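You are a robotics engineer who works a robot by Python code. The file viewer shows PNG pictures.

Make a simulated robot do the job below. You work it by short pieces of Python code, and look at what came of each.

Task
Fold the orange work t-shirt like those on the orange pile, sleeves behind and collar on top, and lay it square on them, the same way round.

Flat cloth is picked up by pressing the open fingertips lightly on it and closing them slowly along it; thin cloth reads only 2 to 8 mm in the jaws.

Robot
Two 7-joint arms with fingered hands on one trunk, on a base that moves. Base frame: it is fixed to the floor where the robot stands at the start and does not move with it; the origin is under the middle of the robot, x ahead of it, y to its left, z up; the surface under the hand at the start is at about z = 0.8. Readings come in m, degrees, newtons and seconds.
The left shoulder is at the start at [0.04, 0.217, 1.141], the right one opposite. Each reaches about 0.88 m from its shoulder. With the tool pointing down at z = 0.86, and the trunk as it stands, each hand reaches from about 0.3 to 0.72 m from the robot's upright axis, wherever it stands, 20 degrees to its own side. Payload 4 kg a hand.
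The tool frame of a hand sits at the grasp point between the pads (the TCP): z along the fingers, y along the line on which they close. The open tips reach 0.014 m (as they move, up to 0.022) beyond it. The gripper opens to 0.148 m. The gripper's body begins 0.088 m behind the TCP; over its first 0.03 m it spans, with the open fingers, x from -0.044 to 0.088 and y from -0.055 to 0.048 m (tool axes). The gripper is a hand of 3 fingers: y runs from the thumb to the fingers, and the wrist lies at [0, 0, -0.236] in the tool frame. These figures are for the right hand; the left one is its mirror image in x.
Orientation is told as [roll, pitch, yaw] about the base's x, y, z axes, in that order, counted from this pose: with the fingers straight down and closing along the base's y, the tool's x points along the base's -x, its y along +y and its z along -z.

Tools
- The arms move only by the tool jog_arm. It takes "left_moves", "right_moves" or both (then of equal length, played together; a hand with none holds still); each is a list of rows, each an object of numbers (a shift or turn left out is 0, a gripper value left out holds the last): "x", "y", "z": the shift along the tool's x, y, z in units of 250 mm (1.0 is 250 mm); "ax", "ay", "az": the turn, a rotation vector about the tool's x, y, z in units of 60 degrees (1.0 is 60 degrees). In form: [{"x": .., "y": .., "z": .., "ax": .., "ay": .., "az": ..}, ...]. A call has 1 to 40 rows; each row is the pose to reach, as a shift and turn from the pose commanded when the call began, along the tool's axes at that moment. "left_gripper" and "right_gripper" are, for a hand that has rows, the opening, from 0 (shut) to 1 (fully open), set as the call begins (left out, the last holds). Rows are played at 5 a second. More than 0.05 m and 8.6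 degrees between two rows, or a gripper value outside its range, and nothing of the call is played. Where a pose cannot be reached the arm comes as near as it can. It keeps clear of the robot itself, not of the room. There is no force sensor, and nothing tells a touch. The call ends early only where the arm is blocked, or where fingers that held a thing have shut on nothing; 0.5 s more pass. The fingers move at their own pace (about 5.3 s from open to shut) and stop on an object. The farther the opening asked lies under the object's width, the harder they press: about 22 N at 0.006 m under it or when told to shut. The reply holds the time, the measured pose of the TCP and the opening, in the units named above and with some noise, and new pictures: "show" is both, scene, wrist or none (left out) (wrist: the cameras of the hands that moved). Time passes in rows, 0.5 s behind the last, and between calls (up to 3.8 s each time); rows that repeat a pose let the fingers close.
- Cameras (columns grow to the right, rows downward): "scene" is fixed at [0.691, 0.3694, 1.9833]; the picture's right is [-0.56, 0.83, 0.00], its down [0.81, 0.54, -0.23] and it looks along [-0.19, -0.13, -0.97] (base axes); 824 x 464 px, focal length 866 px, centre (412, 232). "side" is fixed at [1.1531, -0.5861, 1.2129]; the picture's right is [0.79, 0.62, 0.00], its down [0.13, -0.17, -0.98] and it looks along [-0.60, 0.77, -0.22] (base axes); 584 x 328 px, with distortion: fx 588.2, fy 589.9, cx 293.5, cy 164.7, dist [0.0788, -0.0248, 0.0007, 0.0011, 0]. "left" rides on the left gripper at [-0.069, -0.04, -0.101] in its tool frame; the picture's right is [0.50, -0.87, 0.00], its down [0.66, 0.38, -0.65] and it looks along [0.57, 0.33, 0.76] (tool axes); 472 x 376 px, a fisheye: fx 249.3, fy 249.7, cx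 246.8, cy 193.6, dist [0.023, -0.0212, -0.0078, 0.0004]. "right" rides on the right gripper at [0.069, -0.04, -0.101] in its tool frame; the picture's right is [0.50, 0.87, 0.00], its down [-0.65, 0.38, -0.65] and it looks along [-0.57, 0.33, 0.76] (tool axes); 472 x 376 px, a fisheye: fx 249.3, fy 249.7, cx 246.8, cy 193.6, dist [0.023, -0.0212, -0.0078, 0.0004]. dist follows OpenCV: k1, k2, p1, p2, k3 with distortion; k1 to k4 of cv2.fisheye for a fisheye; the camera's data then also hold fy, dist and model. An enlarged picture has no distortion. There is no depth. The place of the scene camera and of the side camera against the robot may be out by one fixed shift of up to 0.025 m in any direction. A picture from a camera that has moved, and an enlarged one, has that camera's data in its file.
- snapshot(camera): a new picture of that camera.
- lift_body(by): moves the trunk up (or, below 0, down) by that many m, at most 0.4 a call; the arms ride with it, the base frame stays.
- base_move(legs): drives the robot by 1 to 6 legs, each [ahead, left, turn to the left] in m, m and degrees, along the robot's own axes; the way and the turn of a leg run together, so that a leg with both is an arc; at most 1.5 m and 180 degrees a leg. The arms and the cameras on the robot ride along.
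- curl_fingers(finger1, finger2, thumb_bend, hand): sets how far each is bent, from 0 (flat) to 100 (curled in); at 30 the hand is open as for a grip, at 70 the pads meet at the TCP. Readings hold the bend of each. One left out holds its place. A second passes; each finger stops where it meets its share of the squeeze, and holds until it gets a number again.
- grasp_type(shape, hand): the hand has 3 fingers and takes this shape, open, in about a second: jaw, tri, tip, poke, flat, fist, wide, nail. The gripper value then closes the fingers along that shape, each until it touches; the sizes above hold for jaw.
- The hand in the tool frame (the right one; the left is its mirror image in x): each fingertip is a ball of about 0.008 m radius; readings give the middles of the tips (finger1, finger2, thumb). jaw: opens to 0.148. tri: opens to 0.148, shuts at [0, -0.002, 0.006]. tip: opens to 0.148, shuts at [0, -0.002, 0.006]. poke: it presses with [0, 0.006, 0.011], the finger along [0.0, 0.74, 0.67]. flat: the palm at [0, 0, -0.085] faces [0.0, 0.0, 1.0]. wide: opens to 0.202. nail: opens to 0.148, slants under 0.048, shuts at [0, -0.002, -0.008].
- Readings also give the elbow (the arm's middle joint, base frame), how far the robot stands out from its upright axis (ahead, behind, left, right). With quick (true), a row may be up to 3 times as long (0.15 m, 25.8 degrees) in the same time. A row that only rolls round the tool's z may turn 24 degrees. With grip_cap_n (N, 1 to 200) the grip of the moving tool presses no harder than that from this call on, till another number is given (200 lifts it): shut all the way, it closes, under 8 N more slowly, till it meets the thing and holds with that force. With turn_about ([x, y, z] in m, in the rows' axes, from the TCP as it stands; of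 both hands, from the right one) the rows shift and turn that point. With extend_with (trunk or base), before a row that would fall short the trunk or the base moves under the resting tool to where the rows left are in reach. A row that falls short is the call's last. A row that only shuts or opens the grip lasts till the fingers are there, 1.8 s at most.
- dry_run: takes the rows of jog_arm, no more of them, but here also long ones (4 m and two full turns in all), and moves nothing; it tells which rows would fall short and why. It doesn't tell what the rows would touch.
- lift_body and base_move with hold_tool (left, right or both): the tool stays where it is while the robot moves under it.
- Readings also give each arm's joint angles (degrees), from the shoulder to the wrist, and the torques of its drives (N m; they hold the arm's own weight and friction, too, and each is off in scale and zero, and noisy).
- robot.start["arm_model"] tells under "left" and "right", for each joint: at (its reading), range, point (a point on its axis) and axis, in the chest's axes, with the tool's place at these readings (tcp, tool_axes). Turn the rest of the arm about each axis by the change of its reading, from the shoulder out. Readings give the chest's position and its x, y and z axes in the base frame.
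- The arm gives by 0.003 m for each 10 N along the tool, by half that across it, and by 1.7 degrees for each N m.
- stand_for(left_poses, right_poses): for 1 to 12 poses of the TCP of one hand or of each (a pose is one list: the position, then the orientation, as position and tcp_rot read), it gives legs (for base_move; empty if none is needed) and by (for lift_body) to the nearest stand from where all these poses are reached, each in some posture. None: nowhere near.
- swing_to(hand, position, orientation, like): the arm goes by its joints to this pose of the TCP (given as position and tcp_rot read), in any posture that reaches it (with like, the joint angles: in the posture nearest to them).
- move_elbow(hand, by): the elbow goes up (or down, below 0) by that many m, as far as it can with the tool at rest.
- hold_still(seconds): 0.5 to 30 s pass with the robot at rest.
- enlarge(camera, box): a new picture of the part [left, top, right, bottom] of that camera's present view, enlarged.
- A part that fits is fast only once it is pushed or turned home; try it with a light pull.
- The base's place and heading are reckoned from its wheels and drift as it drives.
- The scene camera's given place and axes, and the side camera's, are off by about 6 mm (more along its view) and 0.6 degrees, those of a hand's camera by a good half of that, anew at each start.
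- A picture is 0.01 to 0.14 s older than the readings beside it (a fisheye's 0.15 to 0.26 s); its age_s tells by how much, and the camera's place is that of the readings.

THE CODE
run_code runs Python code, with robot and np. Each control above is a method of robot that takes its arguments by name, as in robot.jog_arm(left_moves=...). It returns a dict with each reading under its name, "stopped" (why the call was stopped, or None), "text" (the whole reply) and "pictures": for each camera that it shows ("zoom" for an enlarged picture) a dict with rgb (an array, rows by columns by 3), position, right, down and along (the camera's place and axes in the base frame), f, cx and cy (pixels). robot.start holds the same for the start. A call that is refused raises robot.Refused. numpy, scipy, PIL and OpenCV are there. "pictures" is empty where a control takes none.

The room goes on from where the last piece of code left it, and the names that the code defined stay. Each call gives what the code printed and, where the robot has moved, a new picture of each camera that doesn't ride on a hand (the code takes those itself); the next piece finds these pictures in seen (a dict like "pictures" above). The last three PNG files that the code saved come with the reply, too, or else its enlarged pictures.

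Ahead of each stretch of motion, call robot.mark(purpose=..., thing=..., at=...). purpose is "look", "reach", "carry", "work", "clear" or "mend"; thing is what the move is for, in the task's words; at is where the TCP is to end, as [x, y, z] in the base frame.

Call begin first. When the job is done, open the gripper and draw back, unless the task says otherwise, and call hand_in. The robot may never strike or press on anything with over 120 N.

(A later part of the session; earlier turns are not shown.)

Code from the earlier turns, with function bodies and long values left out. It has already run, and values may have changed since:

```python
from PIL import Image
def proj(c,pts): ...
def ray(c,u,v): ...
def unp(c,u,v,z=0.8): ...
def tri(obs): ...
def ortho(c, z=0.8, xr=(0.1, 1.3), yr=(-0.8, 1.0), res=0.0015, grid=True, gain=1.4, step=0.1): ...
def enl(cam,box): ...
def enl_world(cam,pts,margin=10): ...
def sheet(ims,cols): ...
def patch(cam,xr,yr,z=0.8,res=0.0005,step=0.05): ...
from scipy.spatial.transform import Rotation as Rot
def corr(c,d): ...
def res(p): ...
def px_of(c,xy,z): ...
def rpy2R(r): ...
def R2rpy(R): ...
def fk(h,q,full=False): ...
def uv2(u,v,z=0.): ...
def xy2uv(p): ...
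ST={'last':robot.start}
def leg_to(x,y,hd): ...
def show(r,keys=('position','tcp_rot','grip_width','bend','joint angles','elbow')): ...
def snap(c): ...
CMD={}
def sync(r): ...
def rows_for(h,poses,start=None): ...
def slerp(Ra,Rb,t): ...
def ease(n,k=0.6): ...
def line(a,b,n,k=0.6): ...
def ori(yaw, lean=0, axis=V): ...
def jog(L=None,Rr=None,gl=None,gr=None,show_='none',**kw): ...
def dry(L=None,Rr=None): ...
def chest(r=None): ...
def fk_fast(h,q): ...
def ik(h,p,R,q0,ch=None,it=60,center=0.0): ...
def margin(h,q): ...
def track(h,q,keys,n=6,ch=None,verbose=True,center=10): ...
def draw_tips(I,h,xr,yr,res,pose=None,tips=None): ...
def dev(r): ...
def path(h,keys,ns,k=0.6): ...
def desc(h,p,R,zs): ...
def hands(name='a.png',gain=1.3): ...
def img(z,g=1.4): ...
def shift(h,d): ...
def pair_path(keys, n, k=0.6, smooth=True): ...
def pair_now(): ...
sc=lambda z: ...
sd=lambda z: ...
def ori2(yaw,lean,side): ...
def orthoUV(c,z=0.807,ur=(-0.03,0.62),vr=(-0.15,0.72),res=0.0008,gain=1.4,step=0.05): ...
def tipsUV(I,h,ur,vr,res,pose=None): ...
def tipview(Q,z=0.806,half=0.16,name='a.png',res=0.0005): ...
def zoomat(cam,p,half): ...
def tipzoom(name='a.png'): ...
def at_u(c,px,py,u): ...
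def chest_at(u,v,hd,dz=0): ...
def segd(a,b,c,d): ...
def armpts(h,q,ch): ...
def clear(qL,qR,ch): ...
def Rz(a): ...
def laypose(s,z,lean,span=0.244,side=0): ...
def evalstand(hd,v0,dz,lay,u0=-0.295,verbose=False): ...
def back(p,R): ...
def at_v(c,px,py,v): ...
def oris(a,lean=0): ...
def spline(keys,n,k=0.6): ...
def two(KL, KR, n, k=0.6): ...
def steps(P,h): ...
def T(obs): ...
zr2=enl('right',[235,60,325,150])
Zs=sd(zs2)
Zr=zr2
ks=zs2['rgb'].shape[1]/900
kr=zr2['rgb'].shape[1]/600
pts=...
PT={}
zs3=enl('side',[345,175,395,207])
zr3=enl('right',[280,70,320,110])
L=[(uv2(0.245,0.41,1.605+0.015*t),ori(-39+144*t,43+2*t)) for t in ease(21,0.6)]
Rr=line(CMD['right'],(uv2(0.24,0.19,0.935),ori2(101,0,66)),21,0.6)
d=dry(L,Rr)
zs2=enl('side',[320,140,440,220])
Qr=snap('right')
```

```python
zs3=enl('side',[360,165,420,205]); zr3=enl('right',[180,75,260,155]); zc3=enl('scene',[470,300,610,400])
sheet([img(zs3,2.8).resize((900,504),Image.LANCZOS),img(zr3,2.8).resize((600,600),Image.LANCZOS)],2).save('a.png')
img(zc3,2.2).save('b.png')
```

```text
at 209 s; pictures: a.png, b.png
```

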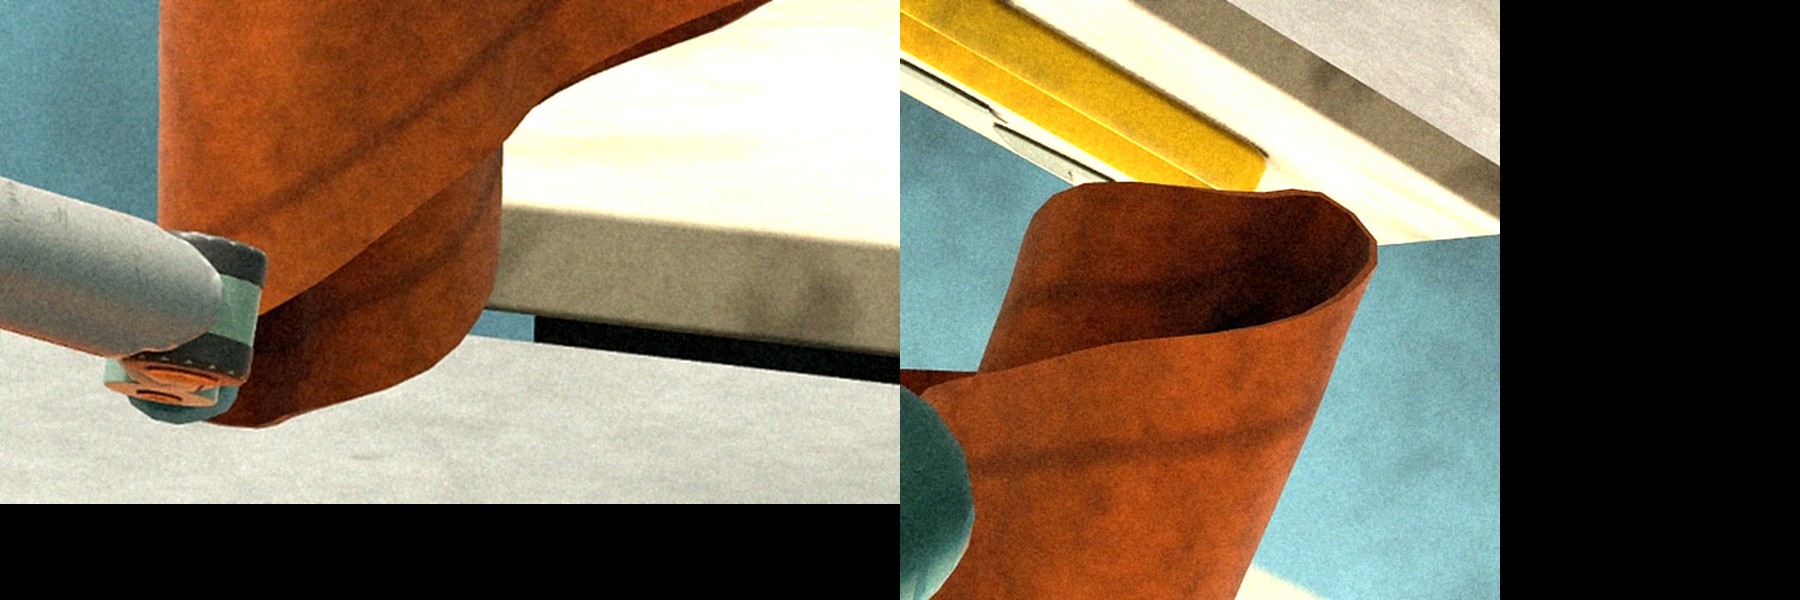

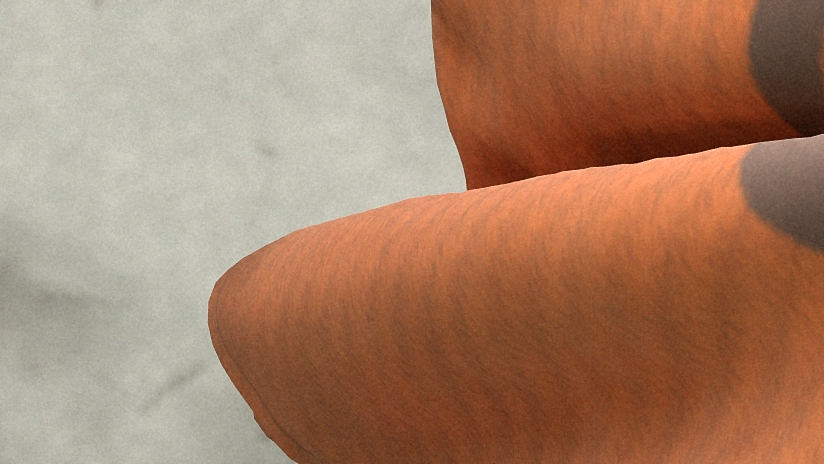

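```python
Zs=sd(zs3); Zr=zr3; Zc=sc(zc3)
ks=zs3['rgb'].shape[1]/900; kr=zr3['rgb'].shape[1]/600
def rimtri(ps,pr):
    # for each right-cam rim point, the best side-rim match
    ps=np.array(ps,float); t=np.linspace(0,len(ps)-1,200); PS=np.c_[np.interp(t,range(len(ps)),ps[:,0]),np.interp(t,range(len(ps)),ps[:,1])]
    for b in pr:
        res=[tri([(Zs,a[0]*ks,a[1]*ks),(Zr,(b[0]-900)*kr,b[1]*kr)]) for a in PS]
        i=int(np.argmin([e[0] for p,e in res])); p=res[i][0]
        print(b,PS[i].round(),np.r_[xy2uv(p),p[2]].round(3),round(res[i][1][0],4),round(float(np.linalg.norm(p-CMD['left'][0])),3))
rimtri([(160,350),(175,400),(210,422),(260,428),(300,415),(420,375),(470,330),(497,280)],[(1377,255),(1330,197),(1290,191),(1200,188),(1090,183),(1040,205)])
rimtri([(160,350),(260,315),(400,220),(500,143),(540,100),(700,25)],[(1330,303),(1250,328),(1100,350),(980,373)])
for px in [(210,310),(255,420)]: print(xy2uv(unp(Zc,*px,0.91)))
Q2=snap('right'); print(xy2uv(Q2['position']),Q2['position'][2])
img(enl('right',[120,170,260,370]),2.2).resize((944,944),Image.LANCZOS).save('a.png')
img(enl('side',[320,0,460,200]),2.2).resize((1168,654),Image.LANCZOS).save('b.png')
```

```text
(1377, 255) [188. 408.] [0.234 0.334 0.886] 0.0 0.738
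(1330, 197) [264. 427.] [0.243 0.347 0.881] 0.0 0.742
(1290, 191) [492. 289.] [0.232 0.502 0.867] 0.0 0.759
(1200, 188) [373. 391.] [0.262 0.346 0.89 ] 0.0 0.733
(1090, 183) [419. 375.] [0.277 0.325 0.899] 0.0006 0.727
(1040, 205) [434. 363.] [0.282 0.315 0.904] 0.0 0.723
(1330, 303) [240. 322.] [0.233 0.361 0.894] 0.0 0.727
(1250, 328) [253. 317.] [0.248 0.325 0.905] 0.0 0.72
(1100, 350) [398. 221.] [0.266 0.345 0.919] 0.0 0.704
(980, 373) [587.  78.] [0.281 0.395 0.934] 0.0 0.687
[0.25759602 0.30404515]
[0.27974217 0.3257788 ]
[0.27981676 0.06930899] 0.9125
at 209 s; pictures: a.png, b.png
```

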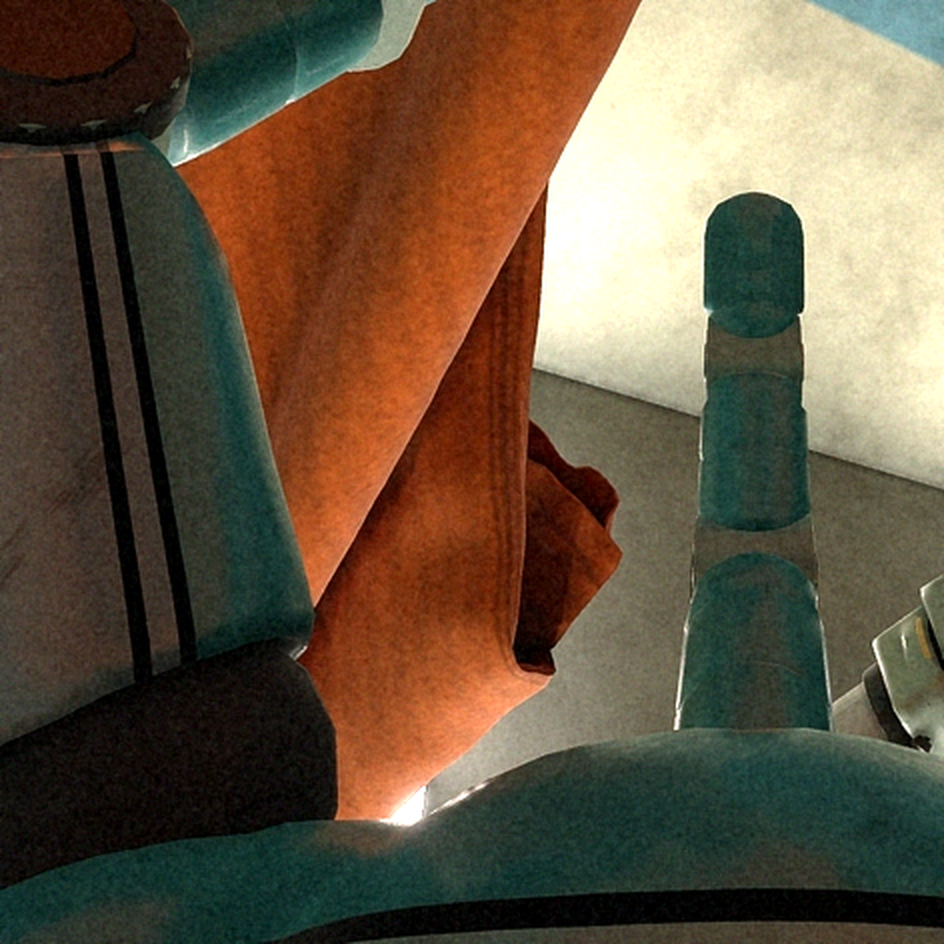

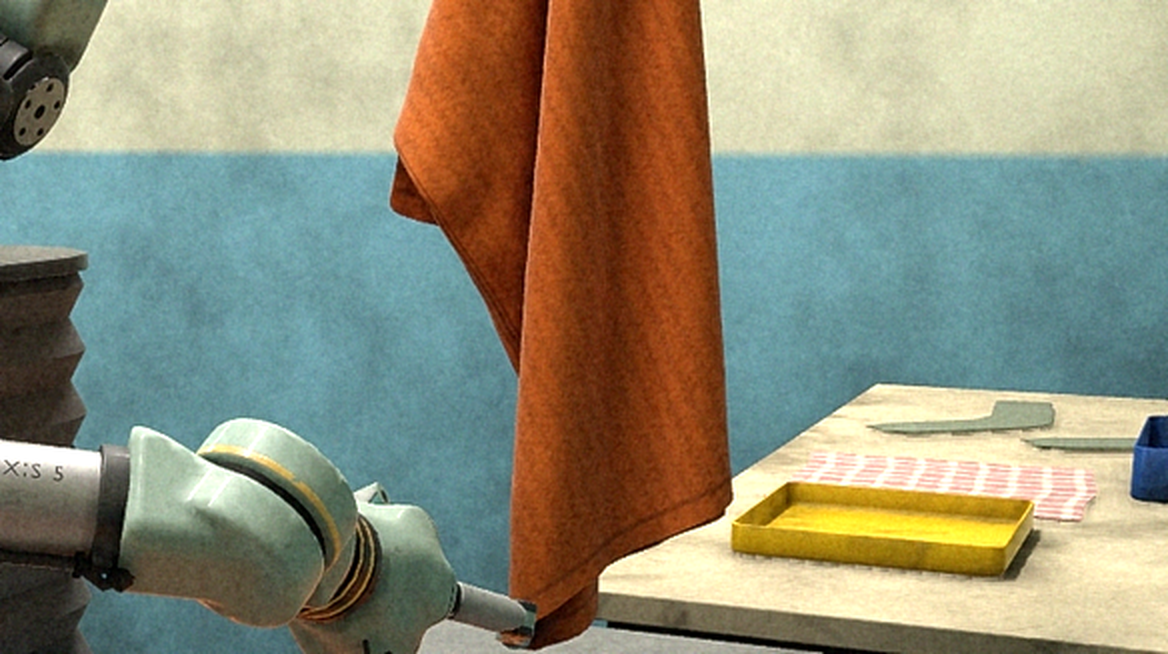

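```python
def hor(az,side=66,yaw=101): return Rot.from_euler('z',az-90,degrees=True).as_matrix()@ori2(yaw,0,side)
Rr=line(CMD['right'],(uv2(0.165,0.30,0.905),hor(48)),9,0.6)
print(steps(Rr,'right'))
d=dry(None,Rr); print(d['text'][:400])
if 'would fall short' not in d['text']:
    r=jog(None,Rr); show(r)
    Qr=snap('right'); img(Qr,1.8).resize((1180,940),Image.LANCZOS).save('a.png')
    print(xy2uv(Qr['position']),Qr['position'][2])
```

```text
(np.float64(0.024078302119749925), np.float64(7.410150167609514))
every row is in reach
right fingertips at the last pose, as now bent (base frame): [[0.436, 0.396, 0.866], [0.452, 0.425, 0.937], [0.502, 0.376, 0.902]]
stopped None clock 212.2 base [0.0119, 0.2657, 11.1] chest [0.015, 0.2656, 1.2415]
left position=[0.5157, 0.5183, 1.6198] tcp_rot=[-44.8, 2.7, 103.8] grip_width=0.0023 bend=[70.0, 68.0, 70.0] joint angles=[150.3, 4.1, -99.3, 22.9, -121.2, 126.0, -21.6] elbow=[0.194, 0.517, 1.557]
right position=[0.4599, 0.3943, 0.9044] tcp_rot=[0.4, -66.0, 58.4] grip_width=0.0745 bend=[50.0, 50.0, 50.0] joint angles=[60.1, 32.3, -104.2, 120.1, -1.0, -54.1, 7.0] elbow=[0.397, -0.055, 1.073]
[0.11357586 0.18362964] 0.8823
at 212 s; pictures: scene, side, a.png
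```

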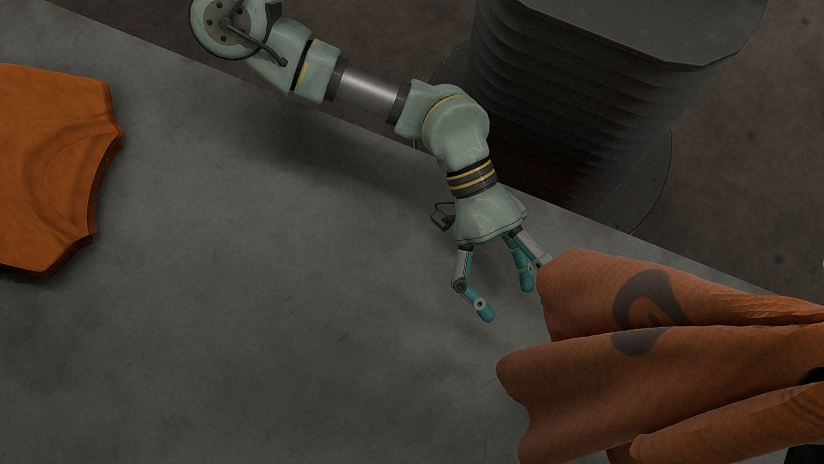

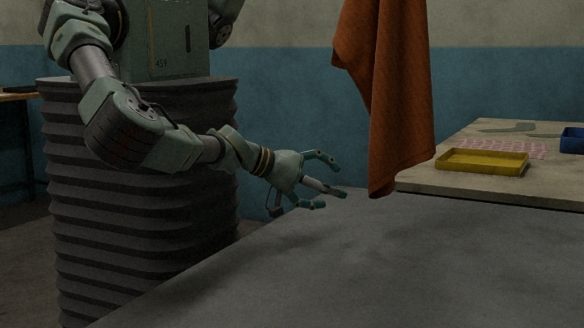

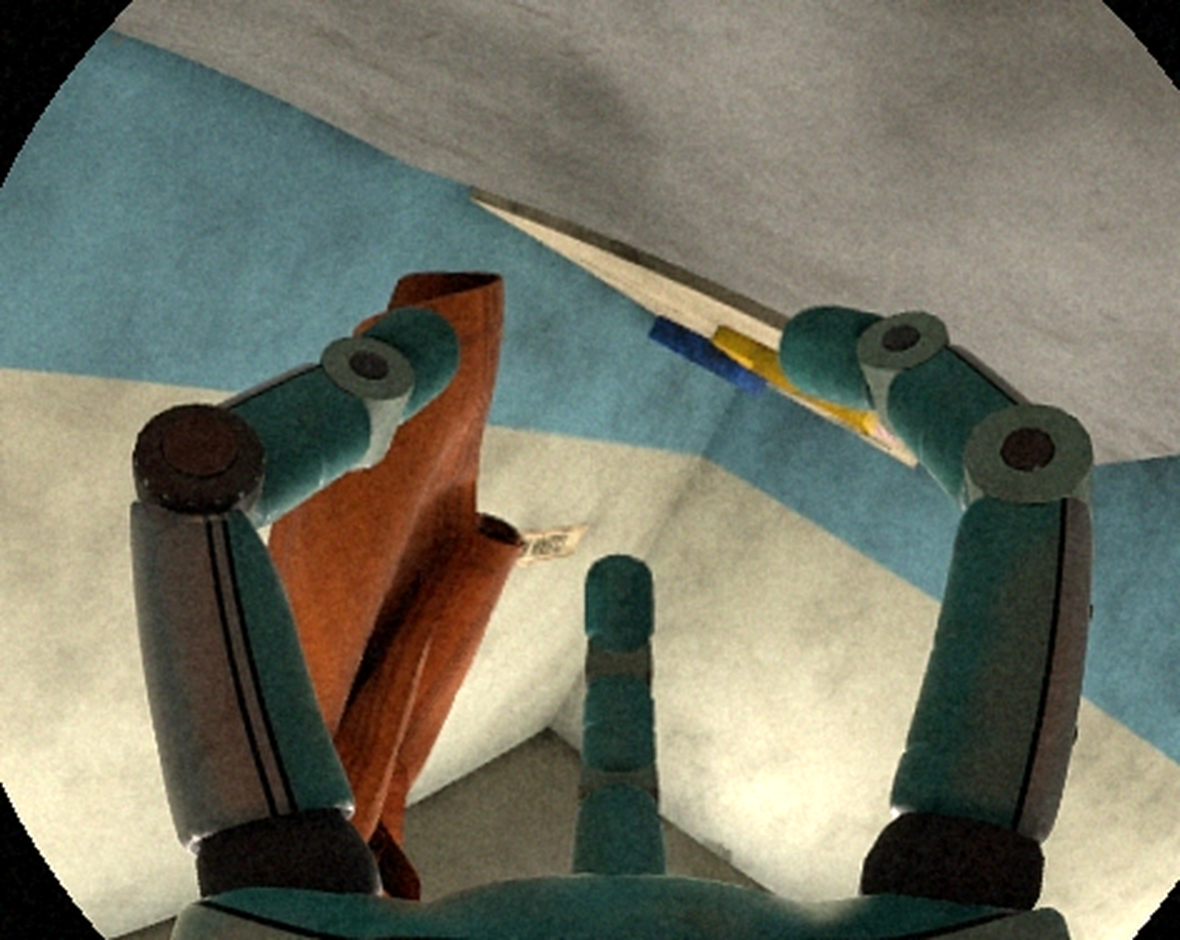

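```python
zr4=enl('right',[135,95,235,195]); zs4=enl('side',[360,165,420,205]); zr5=enl('right',[120,160,260,330])
sheet([img(zr4,2.8).resize((700,700),Image.LANCZOS),img(zr5,2.6).resize((700,700),Image.LANCZOS)],2).save('a.png')
img(zs4,2.8).resize((900,504),Image.LANCZOS).save('b.png')
```

```text
at 212 s; pictures: a.png, b.png
```

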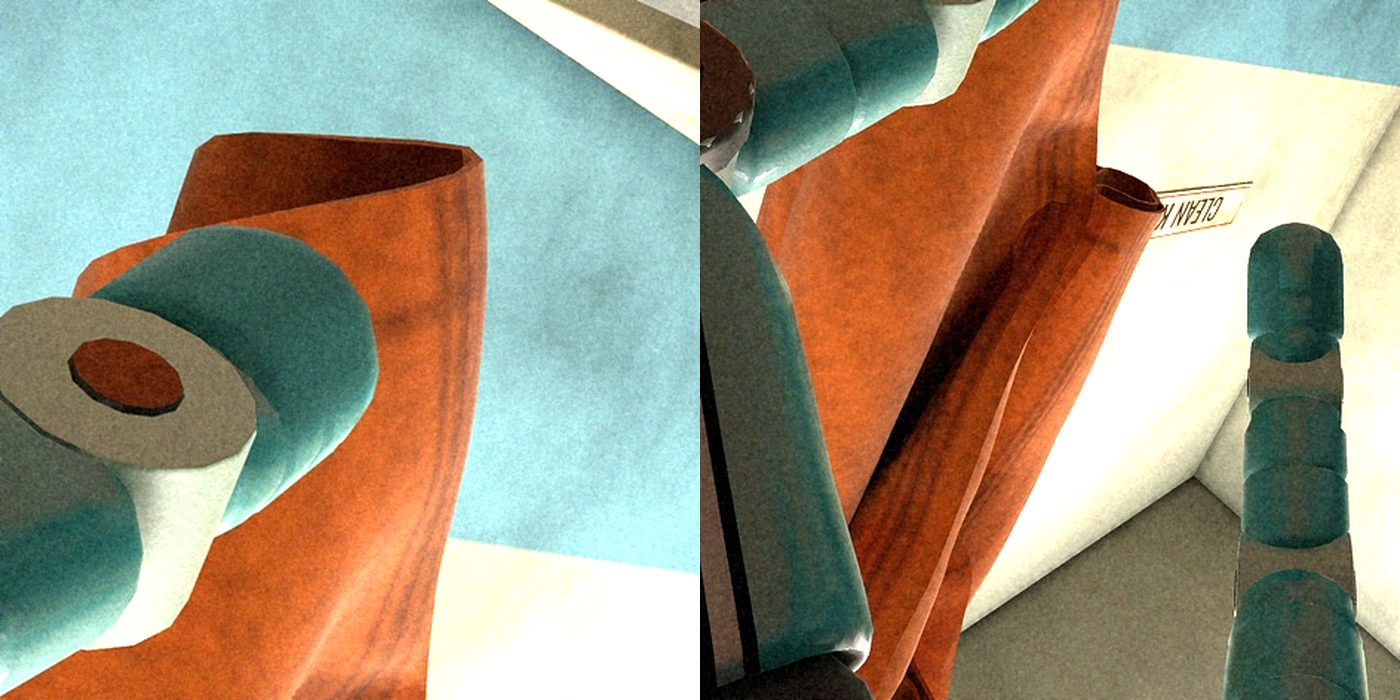

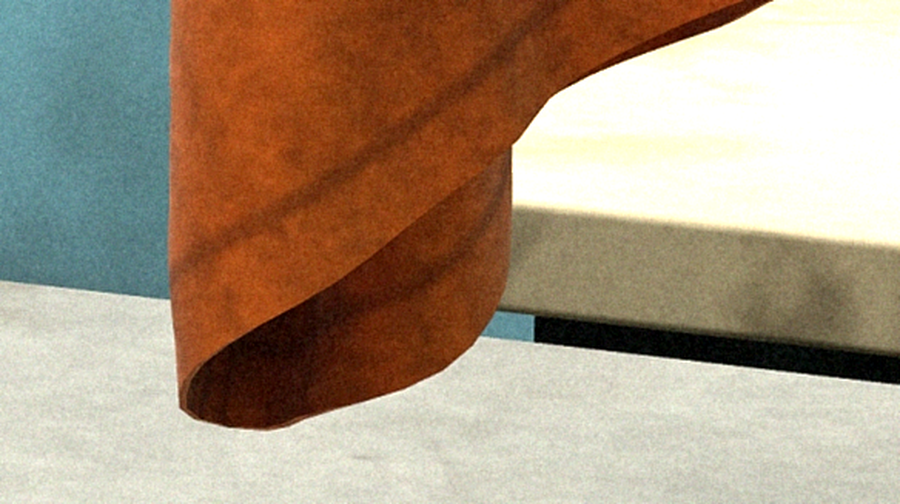

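```python
k4=zr4['rgb'].shape[1]/700; Zs=sd(zs4)
for b in [(1377,255),(1355,215),(1330,197),(1290,191)]:
    for a in [(468,160),(483,165)]:
        p,e=tri([(zr4,a[0]*k4,a[1]*k4),(zr3,(b[0]-900)*kr,b[1]*kr)])
        print(a,b,np.r_[xy2uv(p),p[2]].round(4),np.round(e,4),(proj(Zs,p)/ks).round(),round(float(np.linalg.norm(p-CMD['left'][0])),3))
p,e=tri([(zr4,205*k4,142*k4),(zr3,(1060-900)*kr,192*kr)]); print('rear',np.r_[xy2uv(p),p[2]].round(4),e,(proj(Zs,p)/ks).round())
p,e=tri([(zr4,100*k4,255*k4),(zr3,(1200-900)*kr,335*kr)]); print('front',np.r_[xy2uv(p),p[2]].round(4),e,(proj(Zs,p)/ks).round())
```

```text
(468, 160) (1377, 255) [0.2359 0.3252 0.885 ] [0.0021 0.0021] [179. 429.] 0.74
(483, 165) (1377, 255) [0.2355 0.3274 0.8847] [0.0022 0.0022] [182. 427.] 0.74
(468, 160) (1355, 215) [0.2405 0.3302 0.883 ] [0.0001 0.0001] [216. 437.] 0.741
(483, 165) (1355, 215) [0.2402 0.3325 0.8827] [0.0001 0.0001] [219. 435.] 0.741
(468, 160) (1330, 197) [0.2444 0.3346 0.8825] [0.0004 0.0004] [248. 436.] 0.741
(483, 165) (1330, 197) [0.2441 0.3371 0.8822] [0.0003 0.0003] [251. 434.] 0.741
(468, 160) (1290, 191) [0.2497 0.3408 0.8833] [0.0004 0.0004] [291. 426.] 0.74
(483, 165) (1290, 191) [0.2494 0.3434 0.883 ] [0.0004 0.0004] [295. 424.] 0.74
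rear [0.281  0.3302 0.8987] [np.float64(0.002305985879923559), np.float64(0.002305985879923922)] [456. 373.]
front [0.2568 0.3015 0.91  ] [np.float64(2.6201893341733875e-05), np.float64(2.6201893341687366e-05)] [254. 330.]
at 212 s; pictures: none, as the robot has not moved
```

```python
Rg=hor(36,66,121); G=uv2(0.2445,0.327,0.905)
robot.mark(purpose='reach',thing='hem seam corner of the t-shirt',at=list(G))
Rr=spline([CMD['right'],(G-0.05*Rg[:,2]+np.array([0,0,-0.012]),Rg),(G,Rg)],9,0.5)
print(steps(Rr,'right'))
d=dry(None,Rr); print(d['text'][:400])
if 'would fall short' not in d['text']:
    r=jog(None,Rr,gr=0.7); show(r)
    Qr=snap('right')
    sheet([img(enl('right',[150,80,350,280]),2.0).resize((700,700),Image.LANCZOS),img(enl('side',[330,150,450,230]),2.4).resize((900,504),Image.LANCZOS)],2).save('a.png')
```

```text
(np.float64(0.013901627047932557), np.float64(5.899671183927189))
every row is in reach
right fingertips at the last pose, as now bent (base frame): [[0.519, 0.432, 0.862], [0.519, 0.473, 0.928], [0.572, 0.416, 0.916]]
stopped None clock 214.6 base [0.0119, 0.2657, 11.1] chest [0.0151, 0.2657, 1.2417]
left position=[0.5157, 0.5185, 1.6199] tcp_rot=[-44.8, 2.7, 103.9] grip_width=0.0023 bend=[70.0, 68.0, 70.0] joint angles=[150.3, 4.3, -99.2, 23.4, -121.2, 126.0, -21.4] elbow=[0.194, 0.518, 1.557]
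right position=[0.5329, 0.4371, 0.9046] tcp_rot=[-37.6, -59.1, 88.9] grip_width=0.0998 bend=[42.0, 42.0, 44.0] joint angles=[65.6, 21.0, -106.0, 106.9, 5.8, -63.5, -0.7] elbow=[0.423, 0.017, 1.089]
at 215 s; pictures: scene, side, a.png
```

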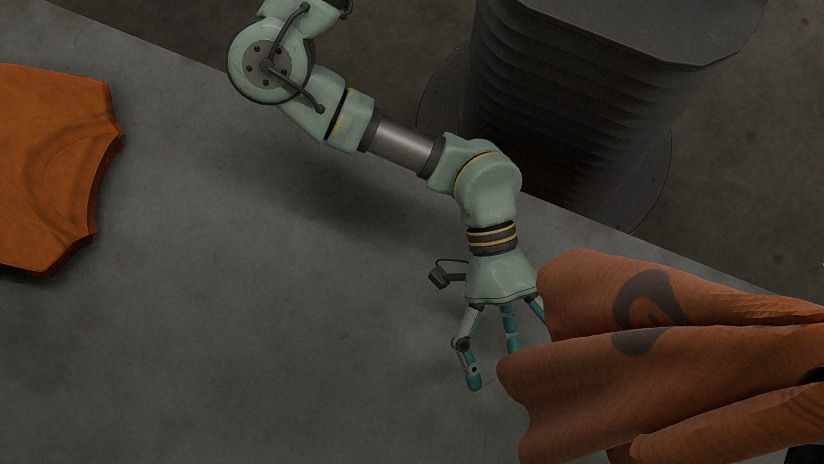

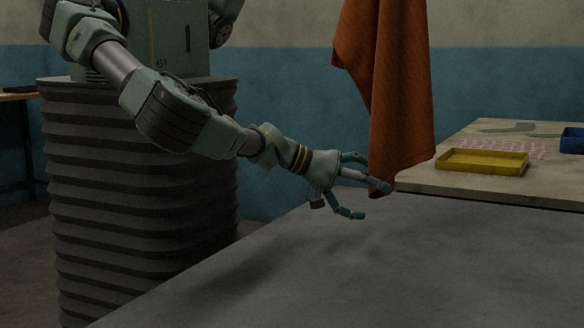

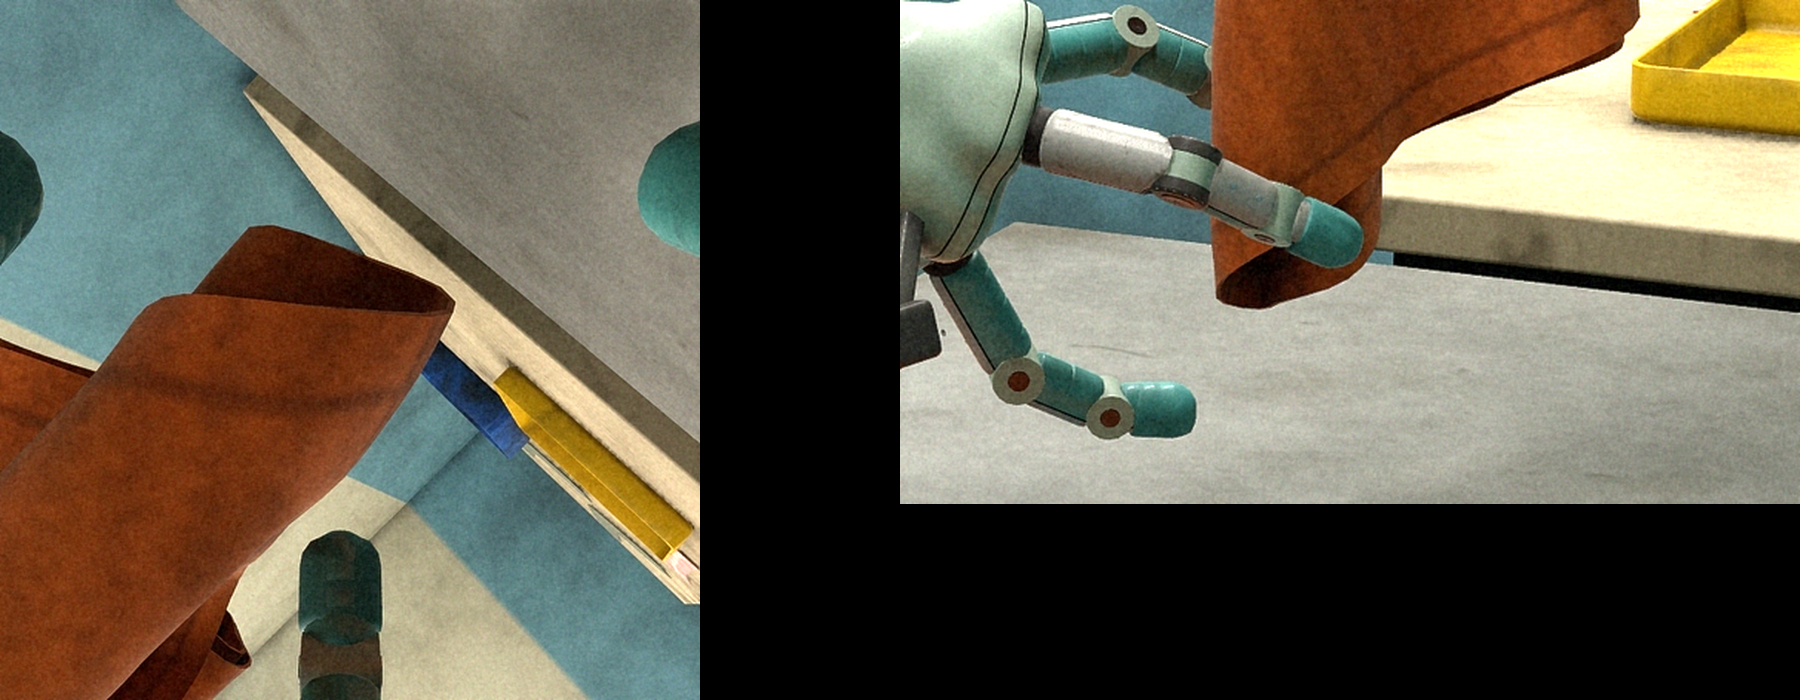

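```python
G2=G+0.009*Rg[:,2]+np.array([0,0,0.011])
Rr=line(CMD['right'],(G2,Rg),5,0.4); Rr=Rr+[Rr[-1]]*13
r=jog(None,Rr,gr=0.0); dev(r)
sheet([img(enl('right',[150,80,350,280]),2.0).resize((700,700),Image.LANCZOS),img(enl('side',[330,150,450,230]),2.4).resize((900,504),Image.LANCZOS)],2).save('a.png')
```

```text
left dev mm [-1.9  0.2 -0.2] rot [-44.8, 2.7, 103.9] w 0.0023 bend [70.0, 68.0, 70.0] tq [14.05, 1.09, 2.38, -1.65, -0.32, -0.6, 0.09] tips [[-0.0049, 0.0062, 0.0052], [0.0109, 0.0061, 0.0045], [-0.0007, -0.0075, 0.0066]]
right dev mm [-0.4 -0.1 -0.5] rot [-37.6, -59.1, 88.8] w 0.0 bend [69.0, 69.0, 69.0] tq [18.01, 0.07, 4.07, 2.68, -0.8, -0.32, 0.0] tips [[0.0075, 0.0046, 0.0086], [-0.0052, 0.0037, 0.0086], [-0.0001, -0.0132, 0.0076]]
at 219 s; pictures: scene, side, a.png
```

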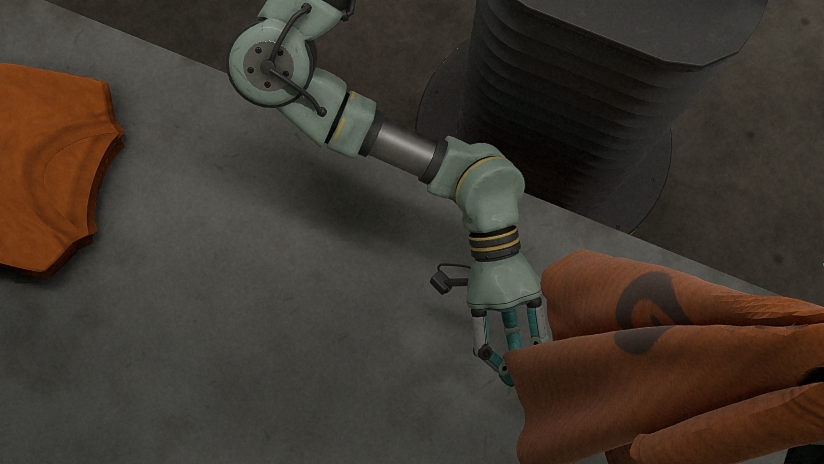

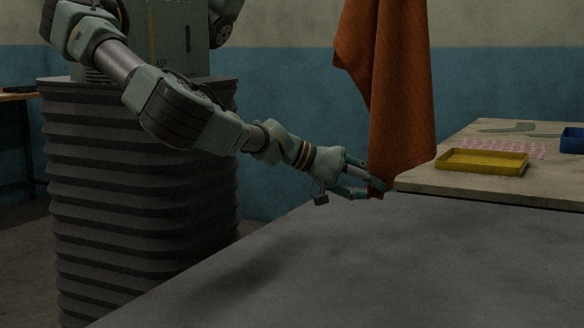

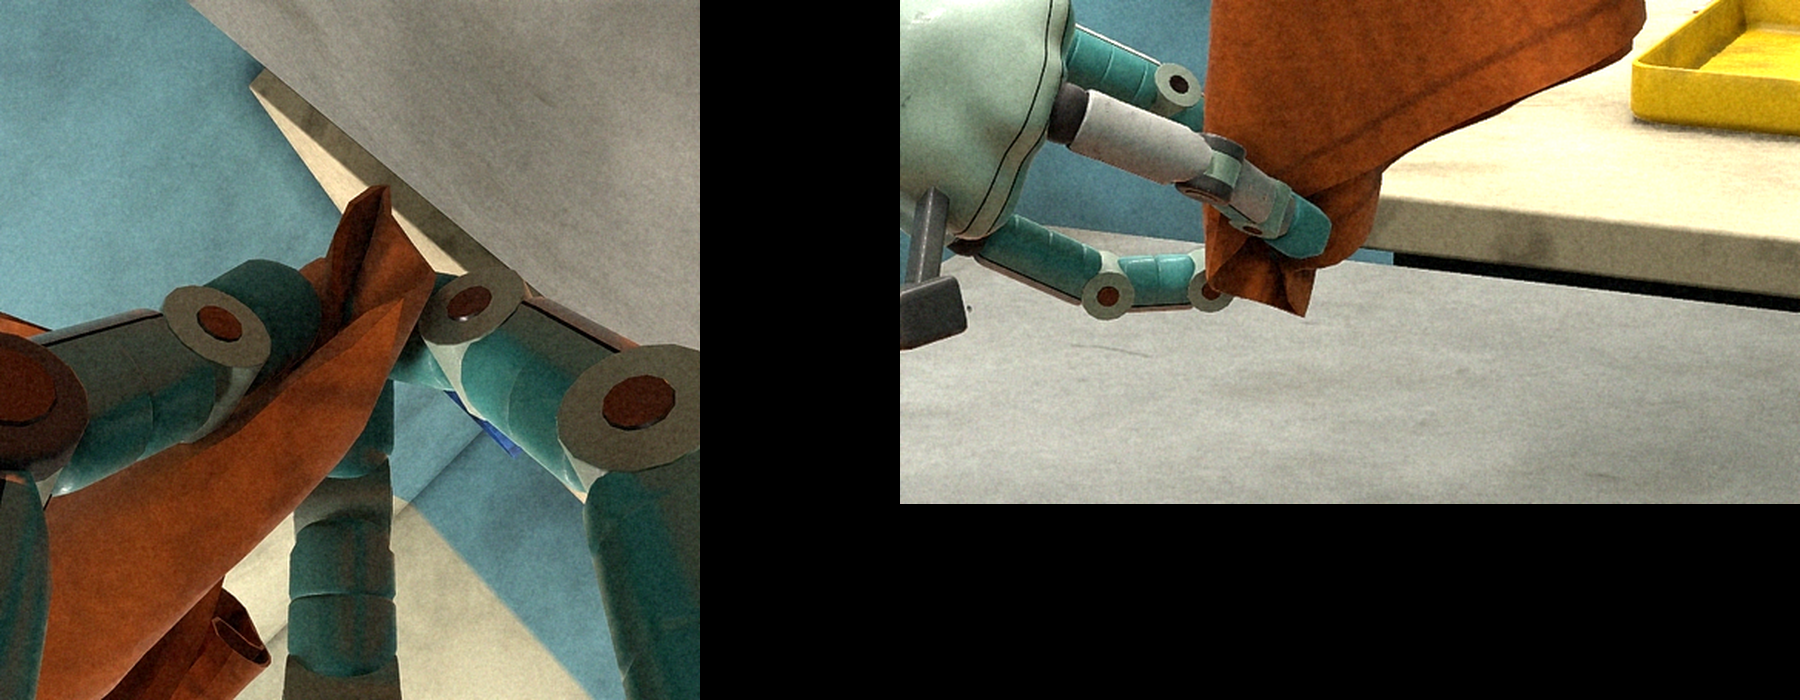

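```python
KL=[CMD['left'],(uv2(0.262,0.45,1.585),ori(104,42)),(uv2(0.29,0.51,1.50),ori(103,37)),(uv2(0.32,0.57,1.40),ori(102,31)),(uv2(0.345,0.60,1.305),ori(101,27))]
KR=[CMD['right'],(uv2(0.27,0.215,0.97),hor(66,66,116)),(uv2(0.295,0.085,1.06),hor(90,62,110)),(uv2(0.32,-0.02,1.18),ori2(105,12,45)),(uv2(0.345,-0.085,1.305),ori2(101,25,25))]
L,Rr=two(KL,KR,24)
print(steps(L,'left'),steps(Rr,'right'),[round(float(np.linalg.norm(a[0]-b[0])),3) for a,b in zip(L,Rr)])
d=dry(L,Rr); print(d['text'][:600])
def simq(h,P,q=None,ch=None):
    q=np.array(ST['last'][h+'_joint angles']) if q is None else q; out=[]
    for p,R in P:
        q,e,el=ik(h,p,R,q,ch); out.append((q.round(0),round(e,4)))
    return out
for q in simq('right',Rr)[::2]: print(q)
```

```text
(np.float64(0.032905204868938116), np.float64(1.61512539843653)) (np.float64(0.044198126695871316), np.float64(5.943615583779647)) [0.708, 0.704, 0.7, 0.694, 0.688, 0.68, 0.67, 0.658, 0.645, 0.631, 0.619, 0.612, 0.61, 0.614, 0.621, 0.63, 0.638, 0.647, 0.655, 0.662, 0.669, 0.674, 0.68, 0.685]
every row is in reach
left fingertips at the last pose, as now bent (base frame): [[0.574, 0.728, 1.298], [0.577, 0.712, 1.298], [0.588, 0.725, 1.304]]
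right fingertips at the last pose, as now bent (base frame): [[0.709, 0.048, 1.293], [0.708, 0.059, 1.298], [0.723, 0.054, 1.303]]
(array([  68.,   22., -107.,  106.,    6.,  -59.,   -2.]), np.float64(0.0))
(array([  71.,   26., -108.,  107.,    3.,  -49.,   -4.]), np.float64(0.0))
(array([  75.,   32., -110.,  106.,   -3.,  -33.,   -7.]), np.float64(0.0))
(array([  79.,   39., -110.,  102.,  -12.,   -8.,  -12.]), np.float64(0.0))
(array([  84.,   44., -110.,   92.,  -20.,   23.,  -20.]), np.float64(0.0))
(array([  91.,   44., -112.,   75.,  -28.,   57.,  -30.]), np.float64(0.0001))
(array([ 100.,   44., -116.,   64.,  -36.,   77.,  -33.]), np.float64(0.0))
(array([ 112.,   46., -121.,   63.,  -43.,   79.,  -25.]), np.float64(0.0))
(array([ 121.,   45., -126.,   61.,  -50.,   82.,  -20.]), np.float64(0.0))
(array([ 127.,   43., -128.,   58.,  -55.,   84.,  -18.]), np.float64(0.0))
(array([ 130.,   41., -130.,   55.,  -58.,   85.,  -17.]), np.float64(0.0))
(array([ 132.,   39., -132.,   53.,  -60.,   87.,  -17.]), np.float64(0.0))
at 219 s; pictures: scene, side
```

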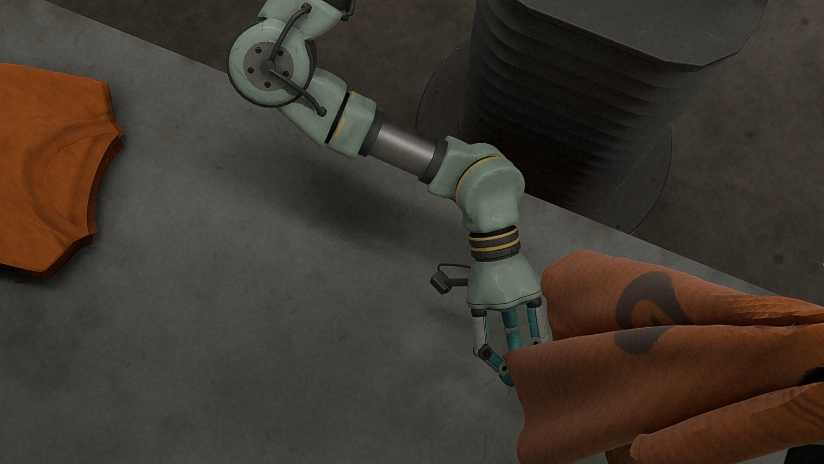

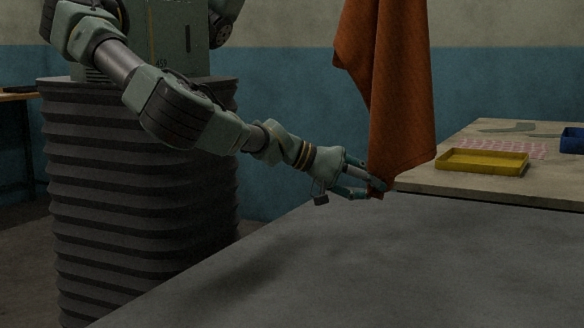

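```python
robot.mark(purpose='mend',thing='t-shirt: spread it so both hem layers hang even',at=list(uv2(0.345,-0.085,1.305)))
r=jog(L,Rr); dev(r); show(r)
```

```text
left dev mm [-2.5 -0.3  0.3] rot [-27.3, 0.2, 101.1] w 0.0023 bend [70.0, 68.0, 70.0] tq [17.9, -3.93, 6.4, -1.67, -0.39, -0.4, 0.1] tips [[-0.0049, 0.0062, 0.0052], [0.0109, 0.0061, 0.0045], [-0.0007, -0.0075, 0.0066]]
right dev mm [-1.   0.1 -0.2] rot [-24.9, -24.9, 100.9] w 0.0 bend [70.0, 70.0, 70.0] tq [18.74, -7.93, 2.48, -4.1, 0.49, -0.42, -0.02] tips [[0.0062, 0.0048, 0.0068], [-0.0039, 0.0046, 0.0084], [0.0003, -0.0112, 0.0069]]
stopped None clock 224.3 base [0.0119, 0.2657, 11.1] chest [0.0154, 0.2656, 1.2424]
left position=[0.577, 0.7236, 1.3053] tcp_rot=[-27.3, 0.2, 101.1] grip_width=0.0023 bend=[70.0, 68.0, 70.0] joint angles=[122.7, 40.8, -97.2, 65.8, -118.9, 107.0, -9.1] elbow=[0.217, 0.7449, 1.399]
right position=[0.7092, 0.0516, 1.3048] tcp_rot=[-24.9, -24.9, 100.9] grip_width=0.0 bend=[70.0, 70.0, 70.0] joint angles=[130.4, 40.7, -123.4, 53.3, -70.1, 89.7, -14.1] elbow=[0.363, -0.112, 1.419]
at 224 s; pictures: scene, side
```

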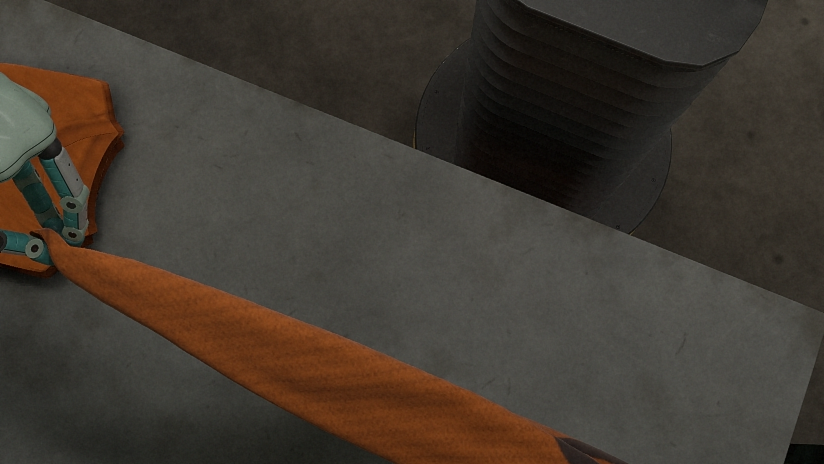

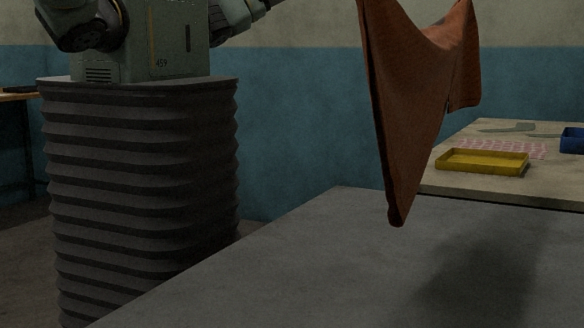

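```python
Q=hands('a.png',1.5)
D=img(enl('side',[250,0,560,320]),2.2); D.resize((D.width*2,D.height*2),Image.LANCZOS).save('b.png')
img(snap('scene'),1.5).save('c.png')
```

```text
at 225 s; pictures: a.png, b.png, c.png
```

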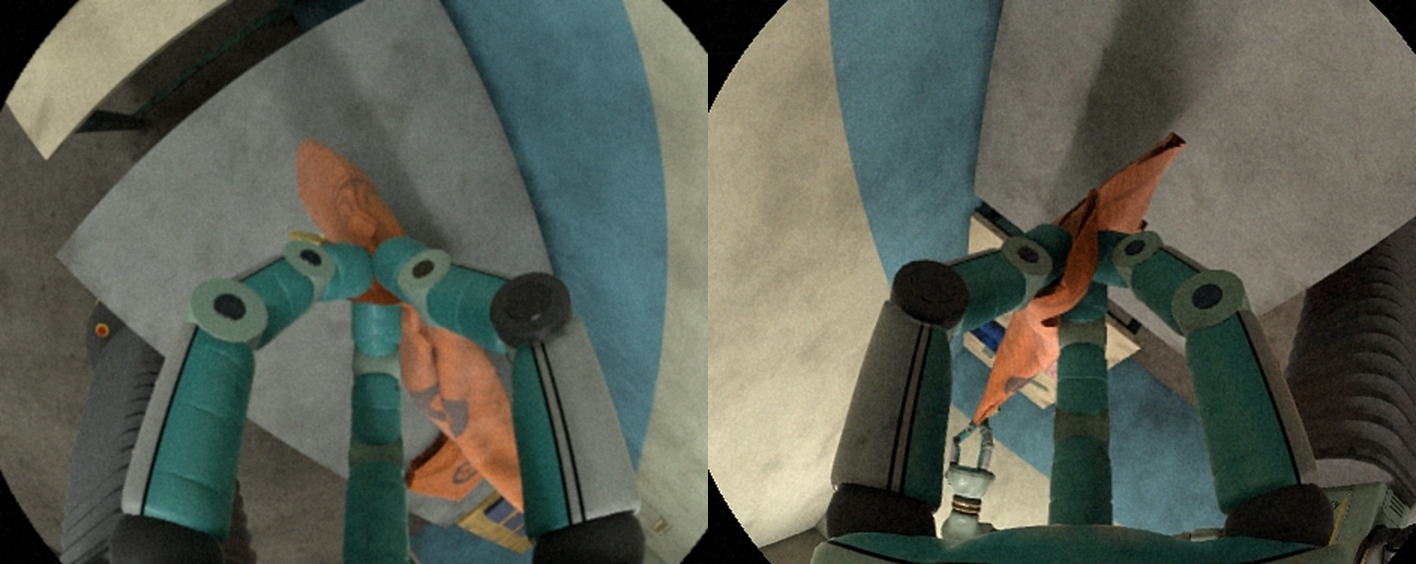

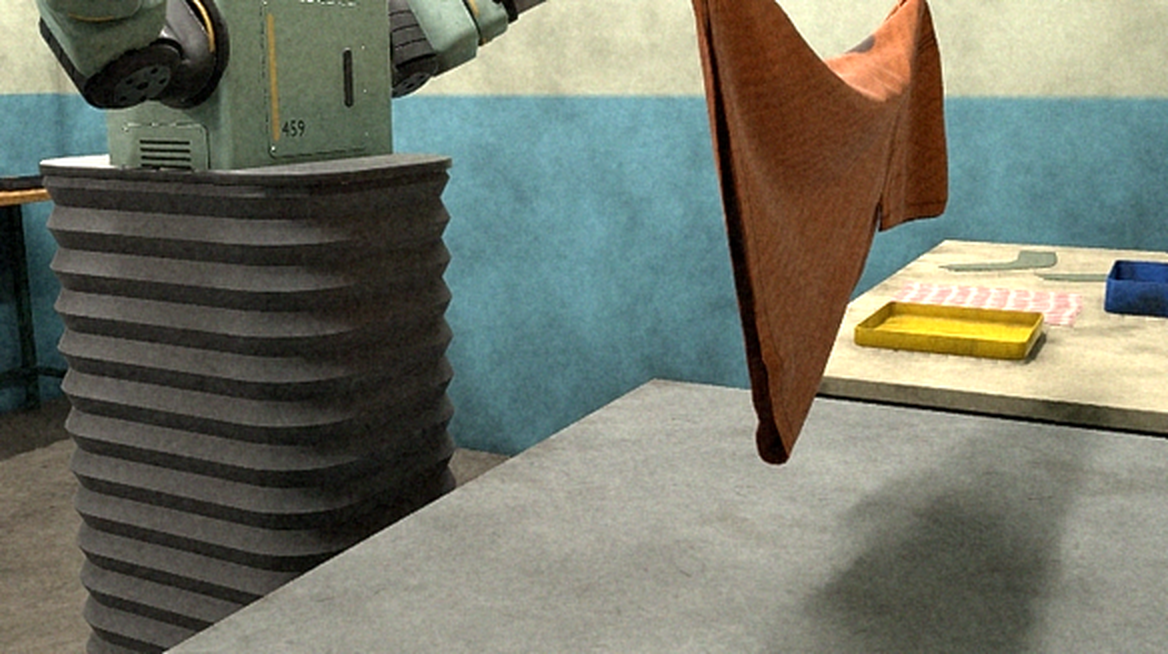

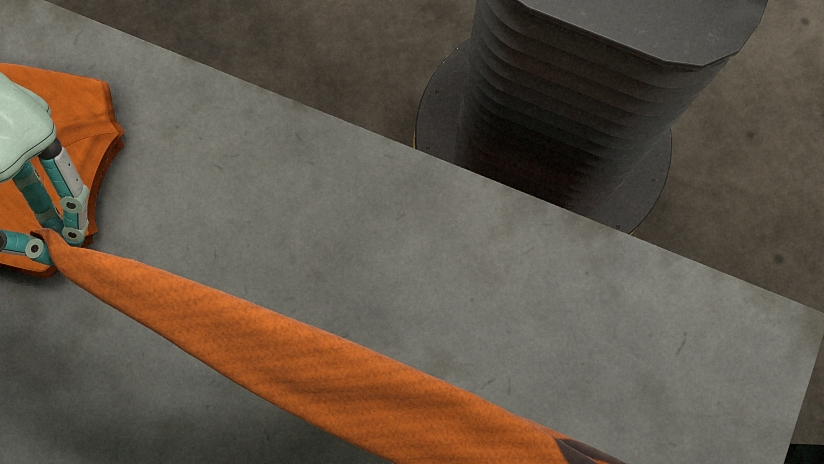

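```python
S=sd(snap('side')); Qr=snap('right')
p,e=tri([(S,396,226),(Qr,(1178-708)/1.5,137/1.5)]); print(np.r_[xy2uv(p),p[2]].round(3),e)
def K2(u,z,lean,side=25,vl=0.605,vr=-0.09): return (uv2(u,vl,z),ori(101,lean)),(uv2(u,vr,z),ori2(101,lean,side))
ks_=[K2(0.385,1.245,33),K2(0.355,1.185,28),K2(0.28,1.115,21),K2(0.195,1.045,13)]
KL=[CMD['left']]+[k[0] for k in ks_]+[(uv2(0.13,0.60,1.0),ori(101,8)),(uv2(0.115,0.59,0.985),ori(101,7))]
KR=[CMD['right']]+[k[1] for k in ks_]+[(uv2(0.11,-0.085,0.96),ori2(101,4,20)),(uv2(0.05,-0.075,0.87),ori2(101,-4,15))]
L,Rr=two(KL,KR,22,0.5)
print(steps(L,'left'),steps(Rr,'right'),[round(float(np.linalg.norm(a[0]-b[0])),3) for a,b in zip(L,Rr)])
d=dry(L,Rr); print(d['text'][:600])
```

```text
[0.371 0.088 0.918] [np.float64(0.0004981448893568124), np.float64(0.0004981448893566894)]
(np.float64(0.04597213885857964), np.float64(3.2579572790477447)) (np.float64(0.0439402301085642), np.float64(3.5634897042365727)) [0.687, 0.689, 0.691, 0.693, 0.694, 0.696, 0.696, 0.695, 0.695, 0.695, 0.695, 0.696, 0.696, 0.694, 0.691, 0.688, 0.685, 0.683, 0.681, 0.679, 0.679, 0.678]
every row is in reach
left fingertips at the last pose, as now bent (base frame): [[0.349, 0.673, 0.979], [0.352, 0.658, 0.979], [0.363, 0.671, 0.98]]
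right fingertips at the last pose, as now bent (base frame): [[0.414, 0.0, 0.861], [0.413, 0.01, 0.863], [0.429, 0.009, 0.862]]
at 225 s; pictures: scene, side
```

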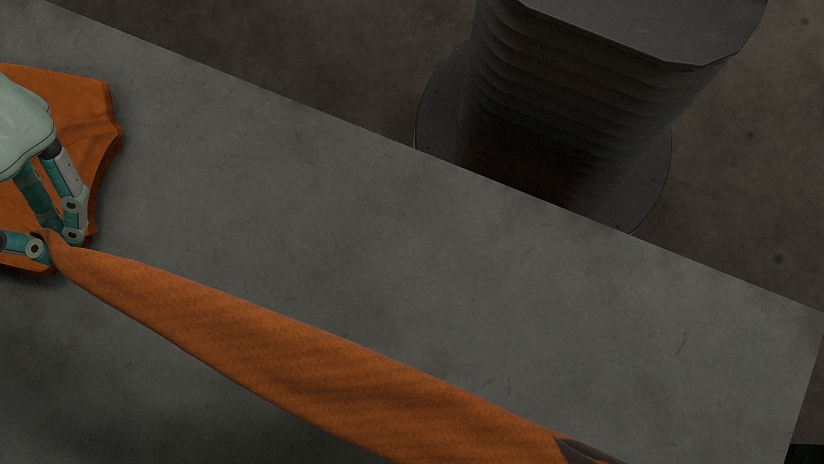

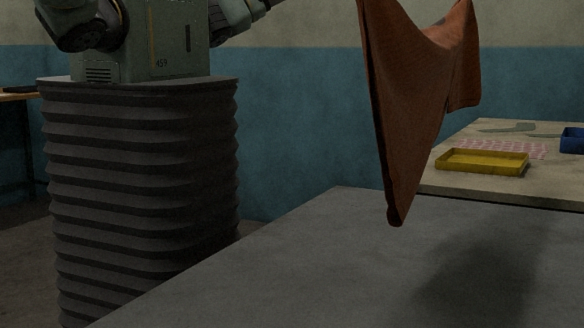

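```python
robot.mark(purpose='mend',thing='t-shirt: lay the hem corner flat',at=list(uv2(0.05,-0.075,0.865)))
ks_=[K2(0.39,1.235,33),K2(0.365,1.172,28),K2(0.29,1.10,21),K2(0.205,1.025,13)]
KL=[CMD['left']]+[k[0] for k in ks_]+[(uv2(0.14,0.60,0.985),ori(101,8)),(uv2(0.12,0.59,0.975),ori(101,7))]
KR=[CMD['right']]+[k[1] for k in ks_]+[(uv2(0.12,-0.085,0.945),ori2(101,4,20)),(uv2(0.05,-0.075,0.865),ori2(101,-4,15))]
L,Rr=two(KL,KR,23,0.5)
print(steps(L,'left'),steps(Rr,'right'))
d=dry(L,Rr); print(d['text'][:100])
if 'would fall short' not in d['text']:
    r=jog(L,Rr); show(r)
    orthoUV(sc(snap('scene')),ur=(-0.03,0.62),vr=(-0.2,0.72)).save('a.png')
```

```text
(np.float64(0.04528722892556963), np.float64(3.0886183016023407)) (np.float64(0.04373023526784959), np.float64(3.449862754477336))
every row is in reach
left fingertips at the last pose, as now bent (base frame): [[0.354, 0.674, 0.
stopped None clock 231.2 base [0.0119, 0.2657, 11.1] chest [0.0147, 0.2655, 1.2423]
left position=[0.3599, 0.6709, 0.975] tcp_rot=[-7.0, 0.3, 101.0] grip_width=0.0023 bend=[70.0, 68.0, 70.0] joint angles=[92.6, 67.9, -100.0, 123.0, -127.4, 94.4, 28.0] elbow=[0.112, 0.838, 1.244]
right position=[0.4189, 0.0042, 0.8643] tcp_rot=[3.7, -15.2, 101.1] grip_width=0.0 bend=[70.0, 70.0, 70.0] joint angles=[91.4, 71.4, -122.6, 116.0, -105.7, 63.3, 21.7] elbow=[0.294, -0.246, 1.229]
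at 231 s; pictures: scene, side, a.png
```

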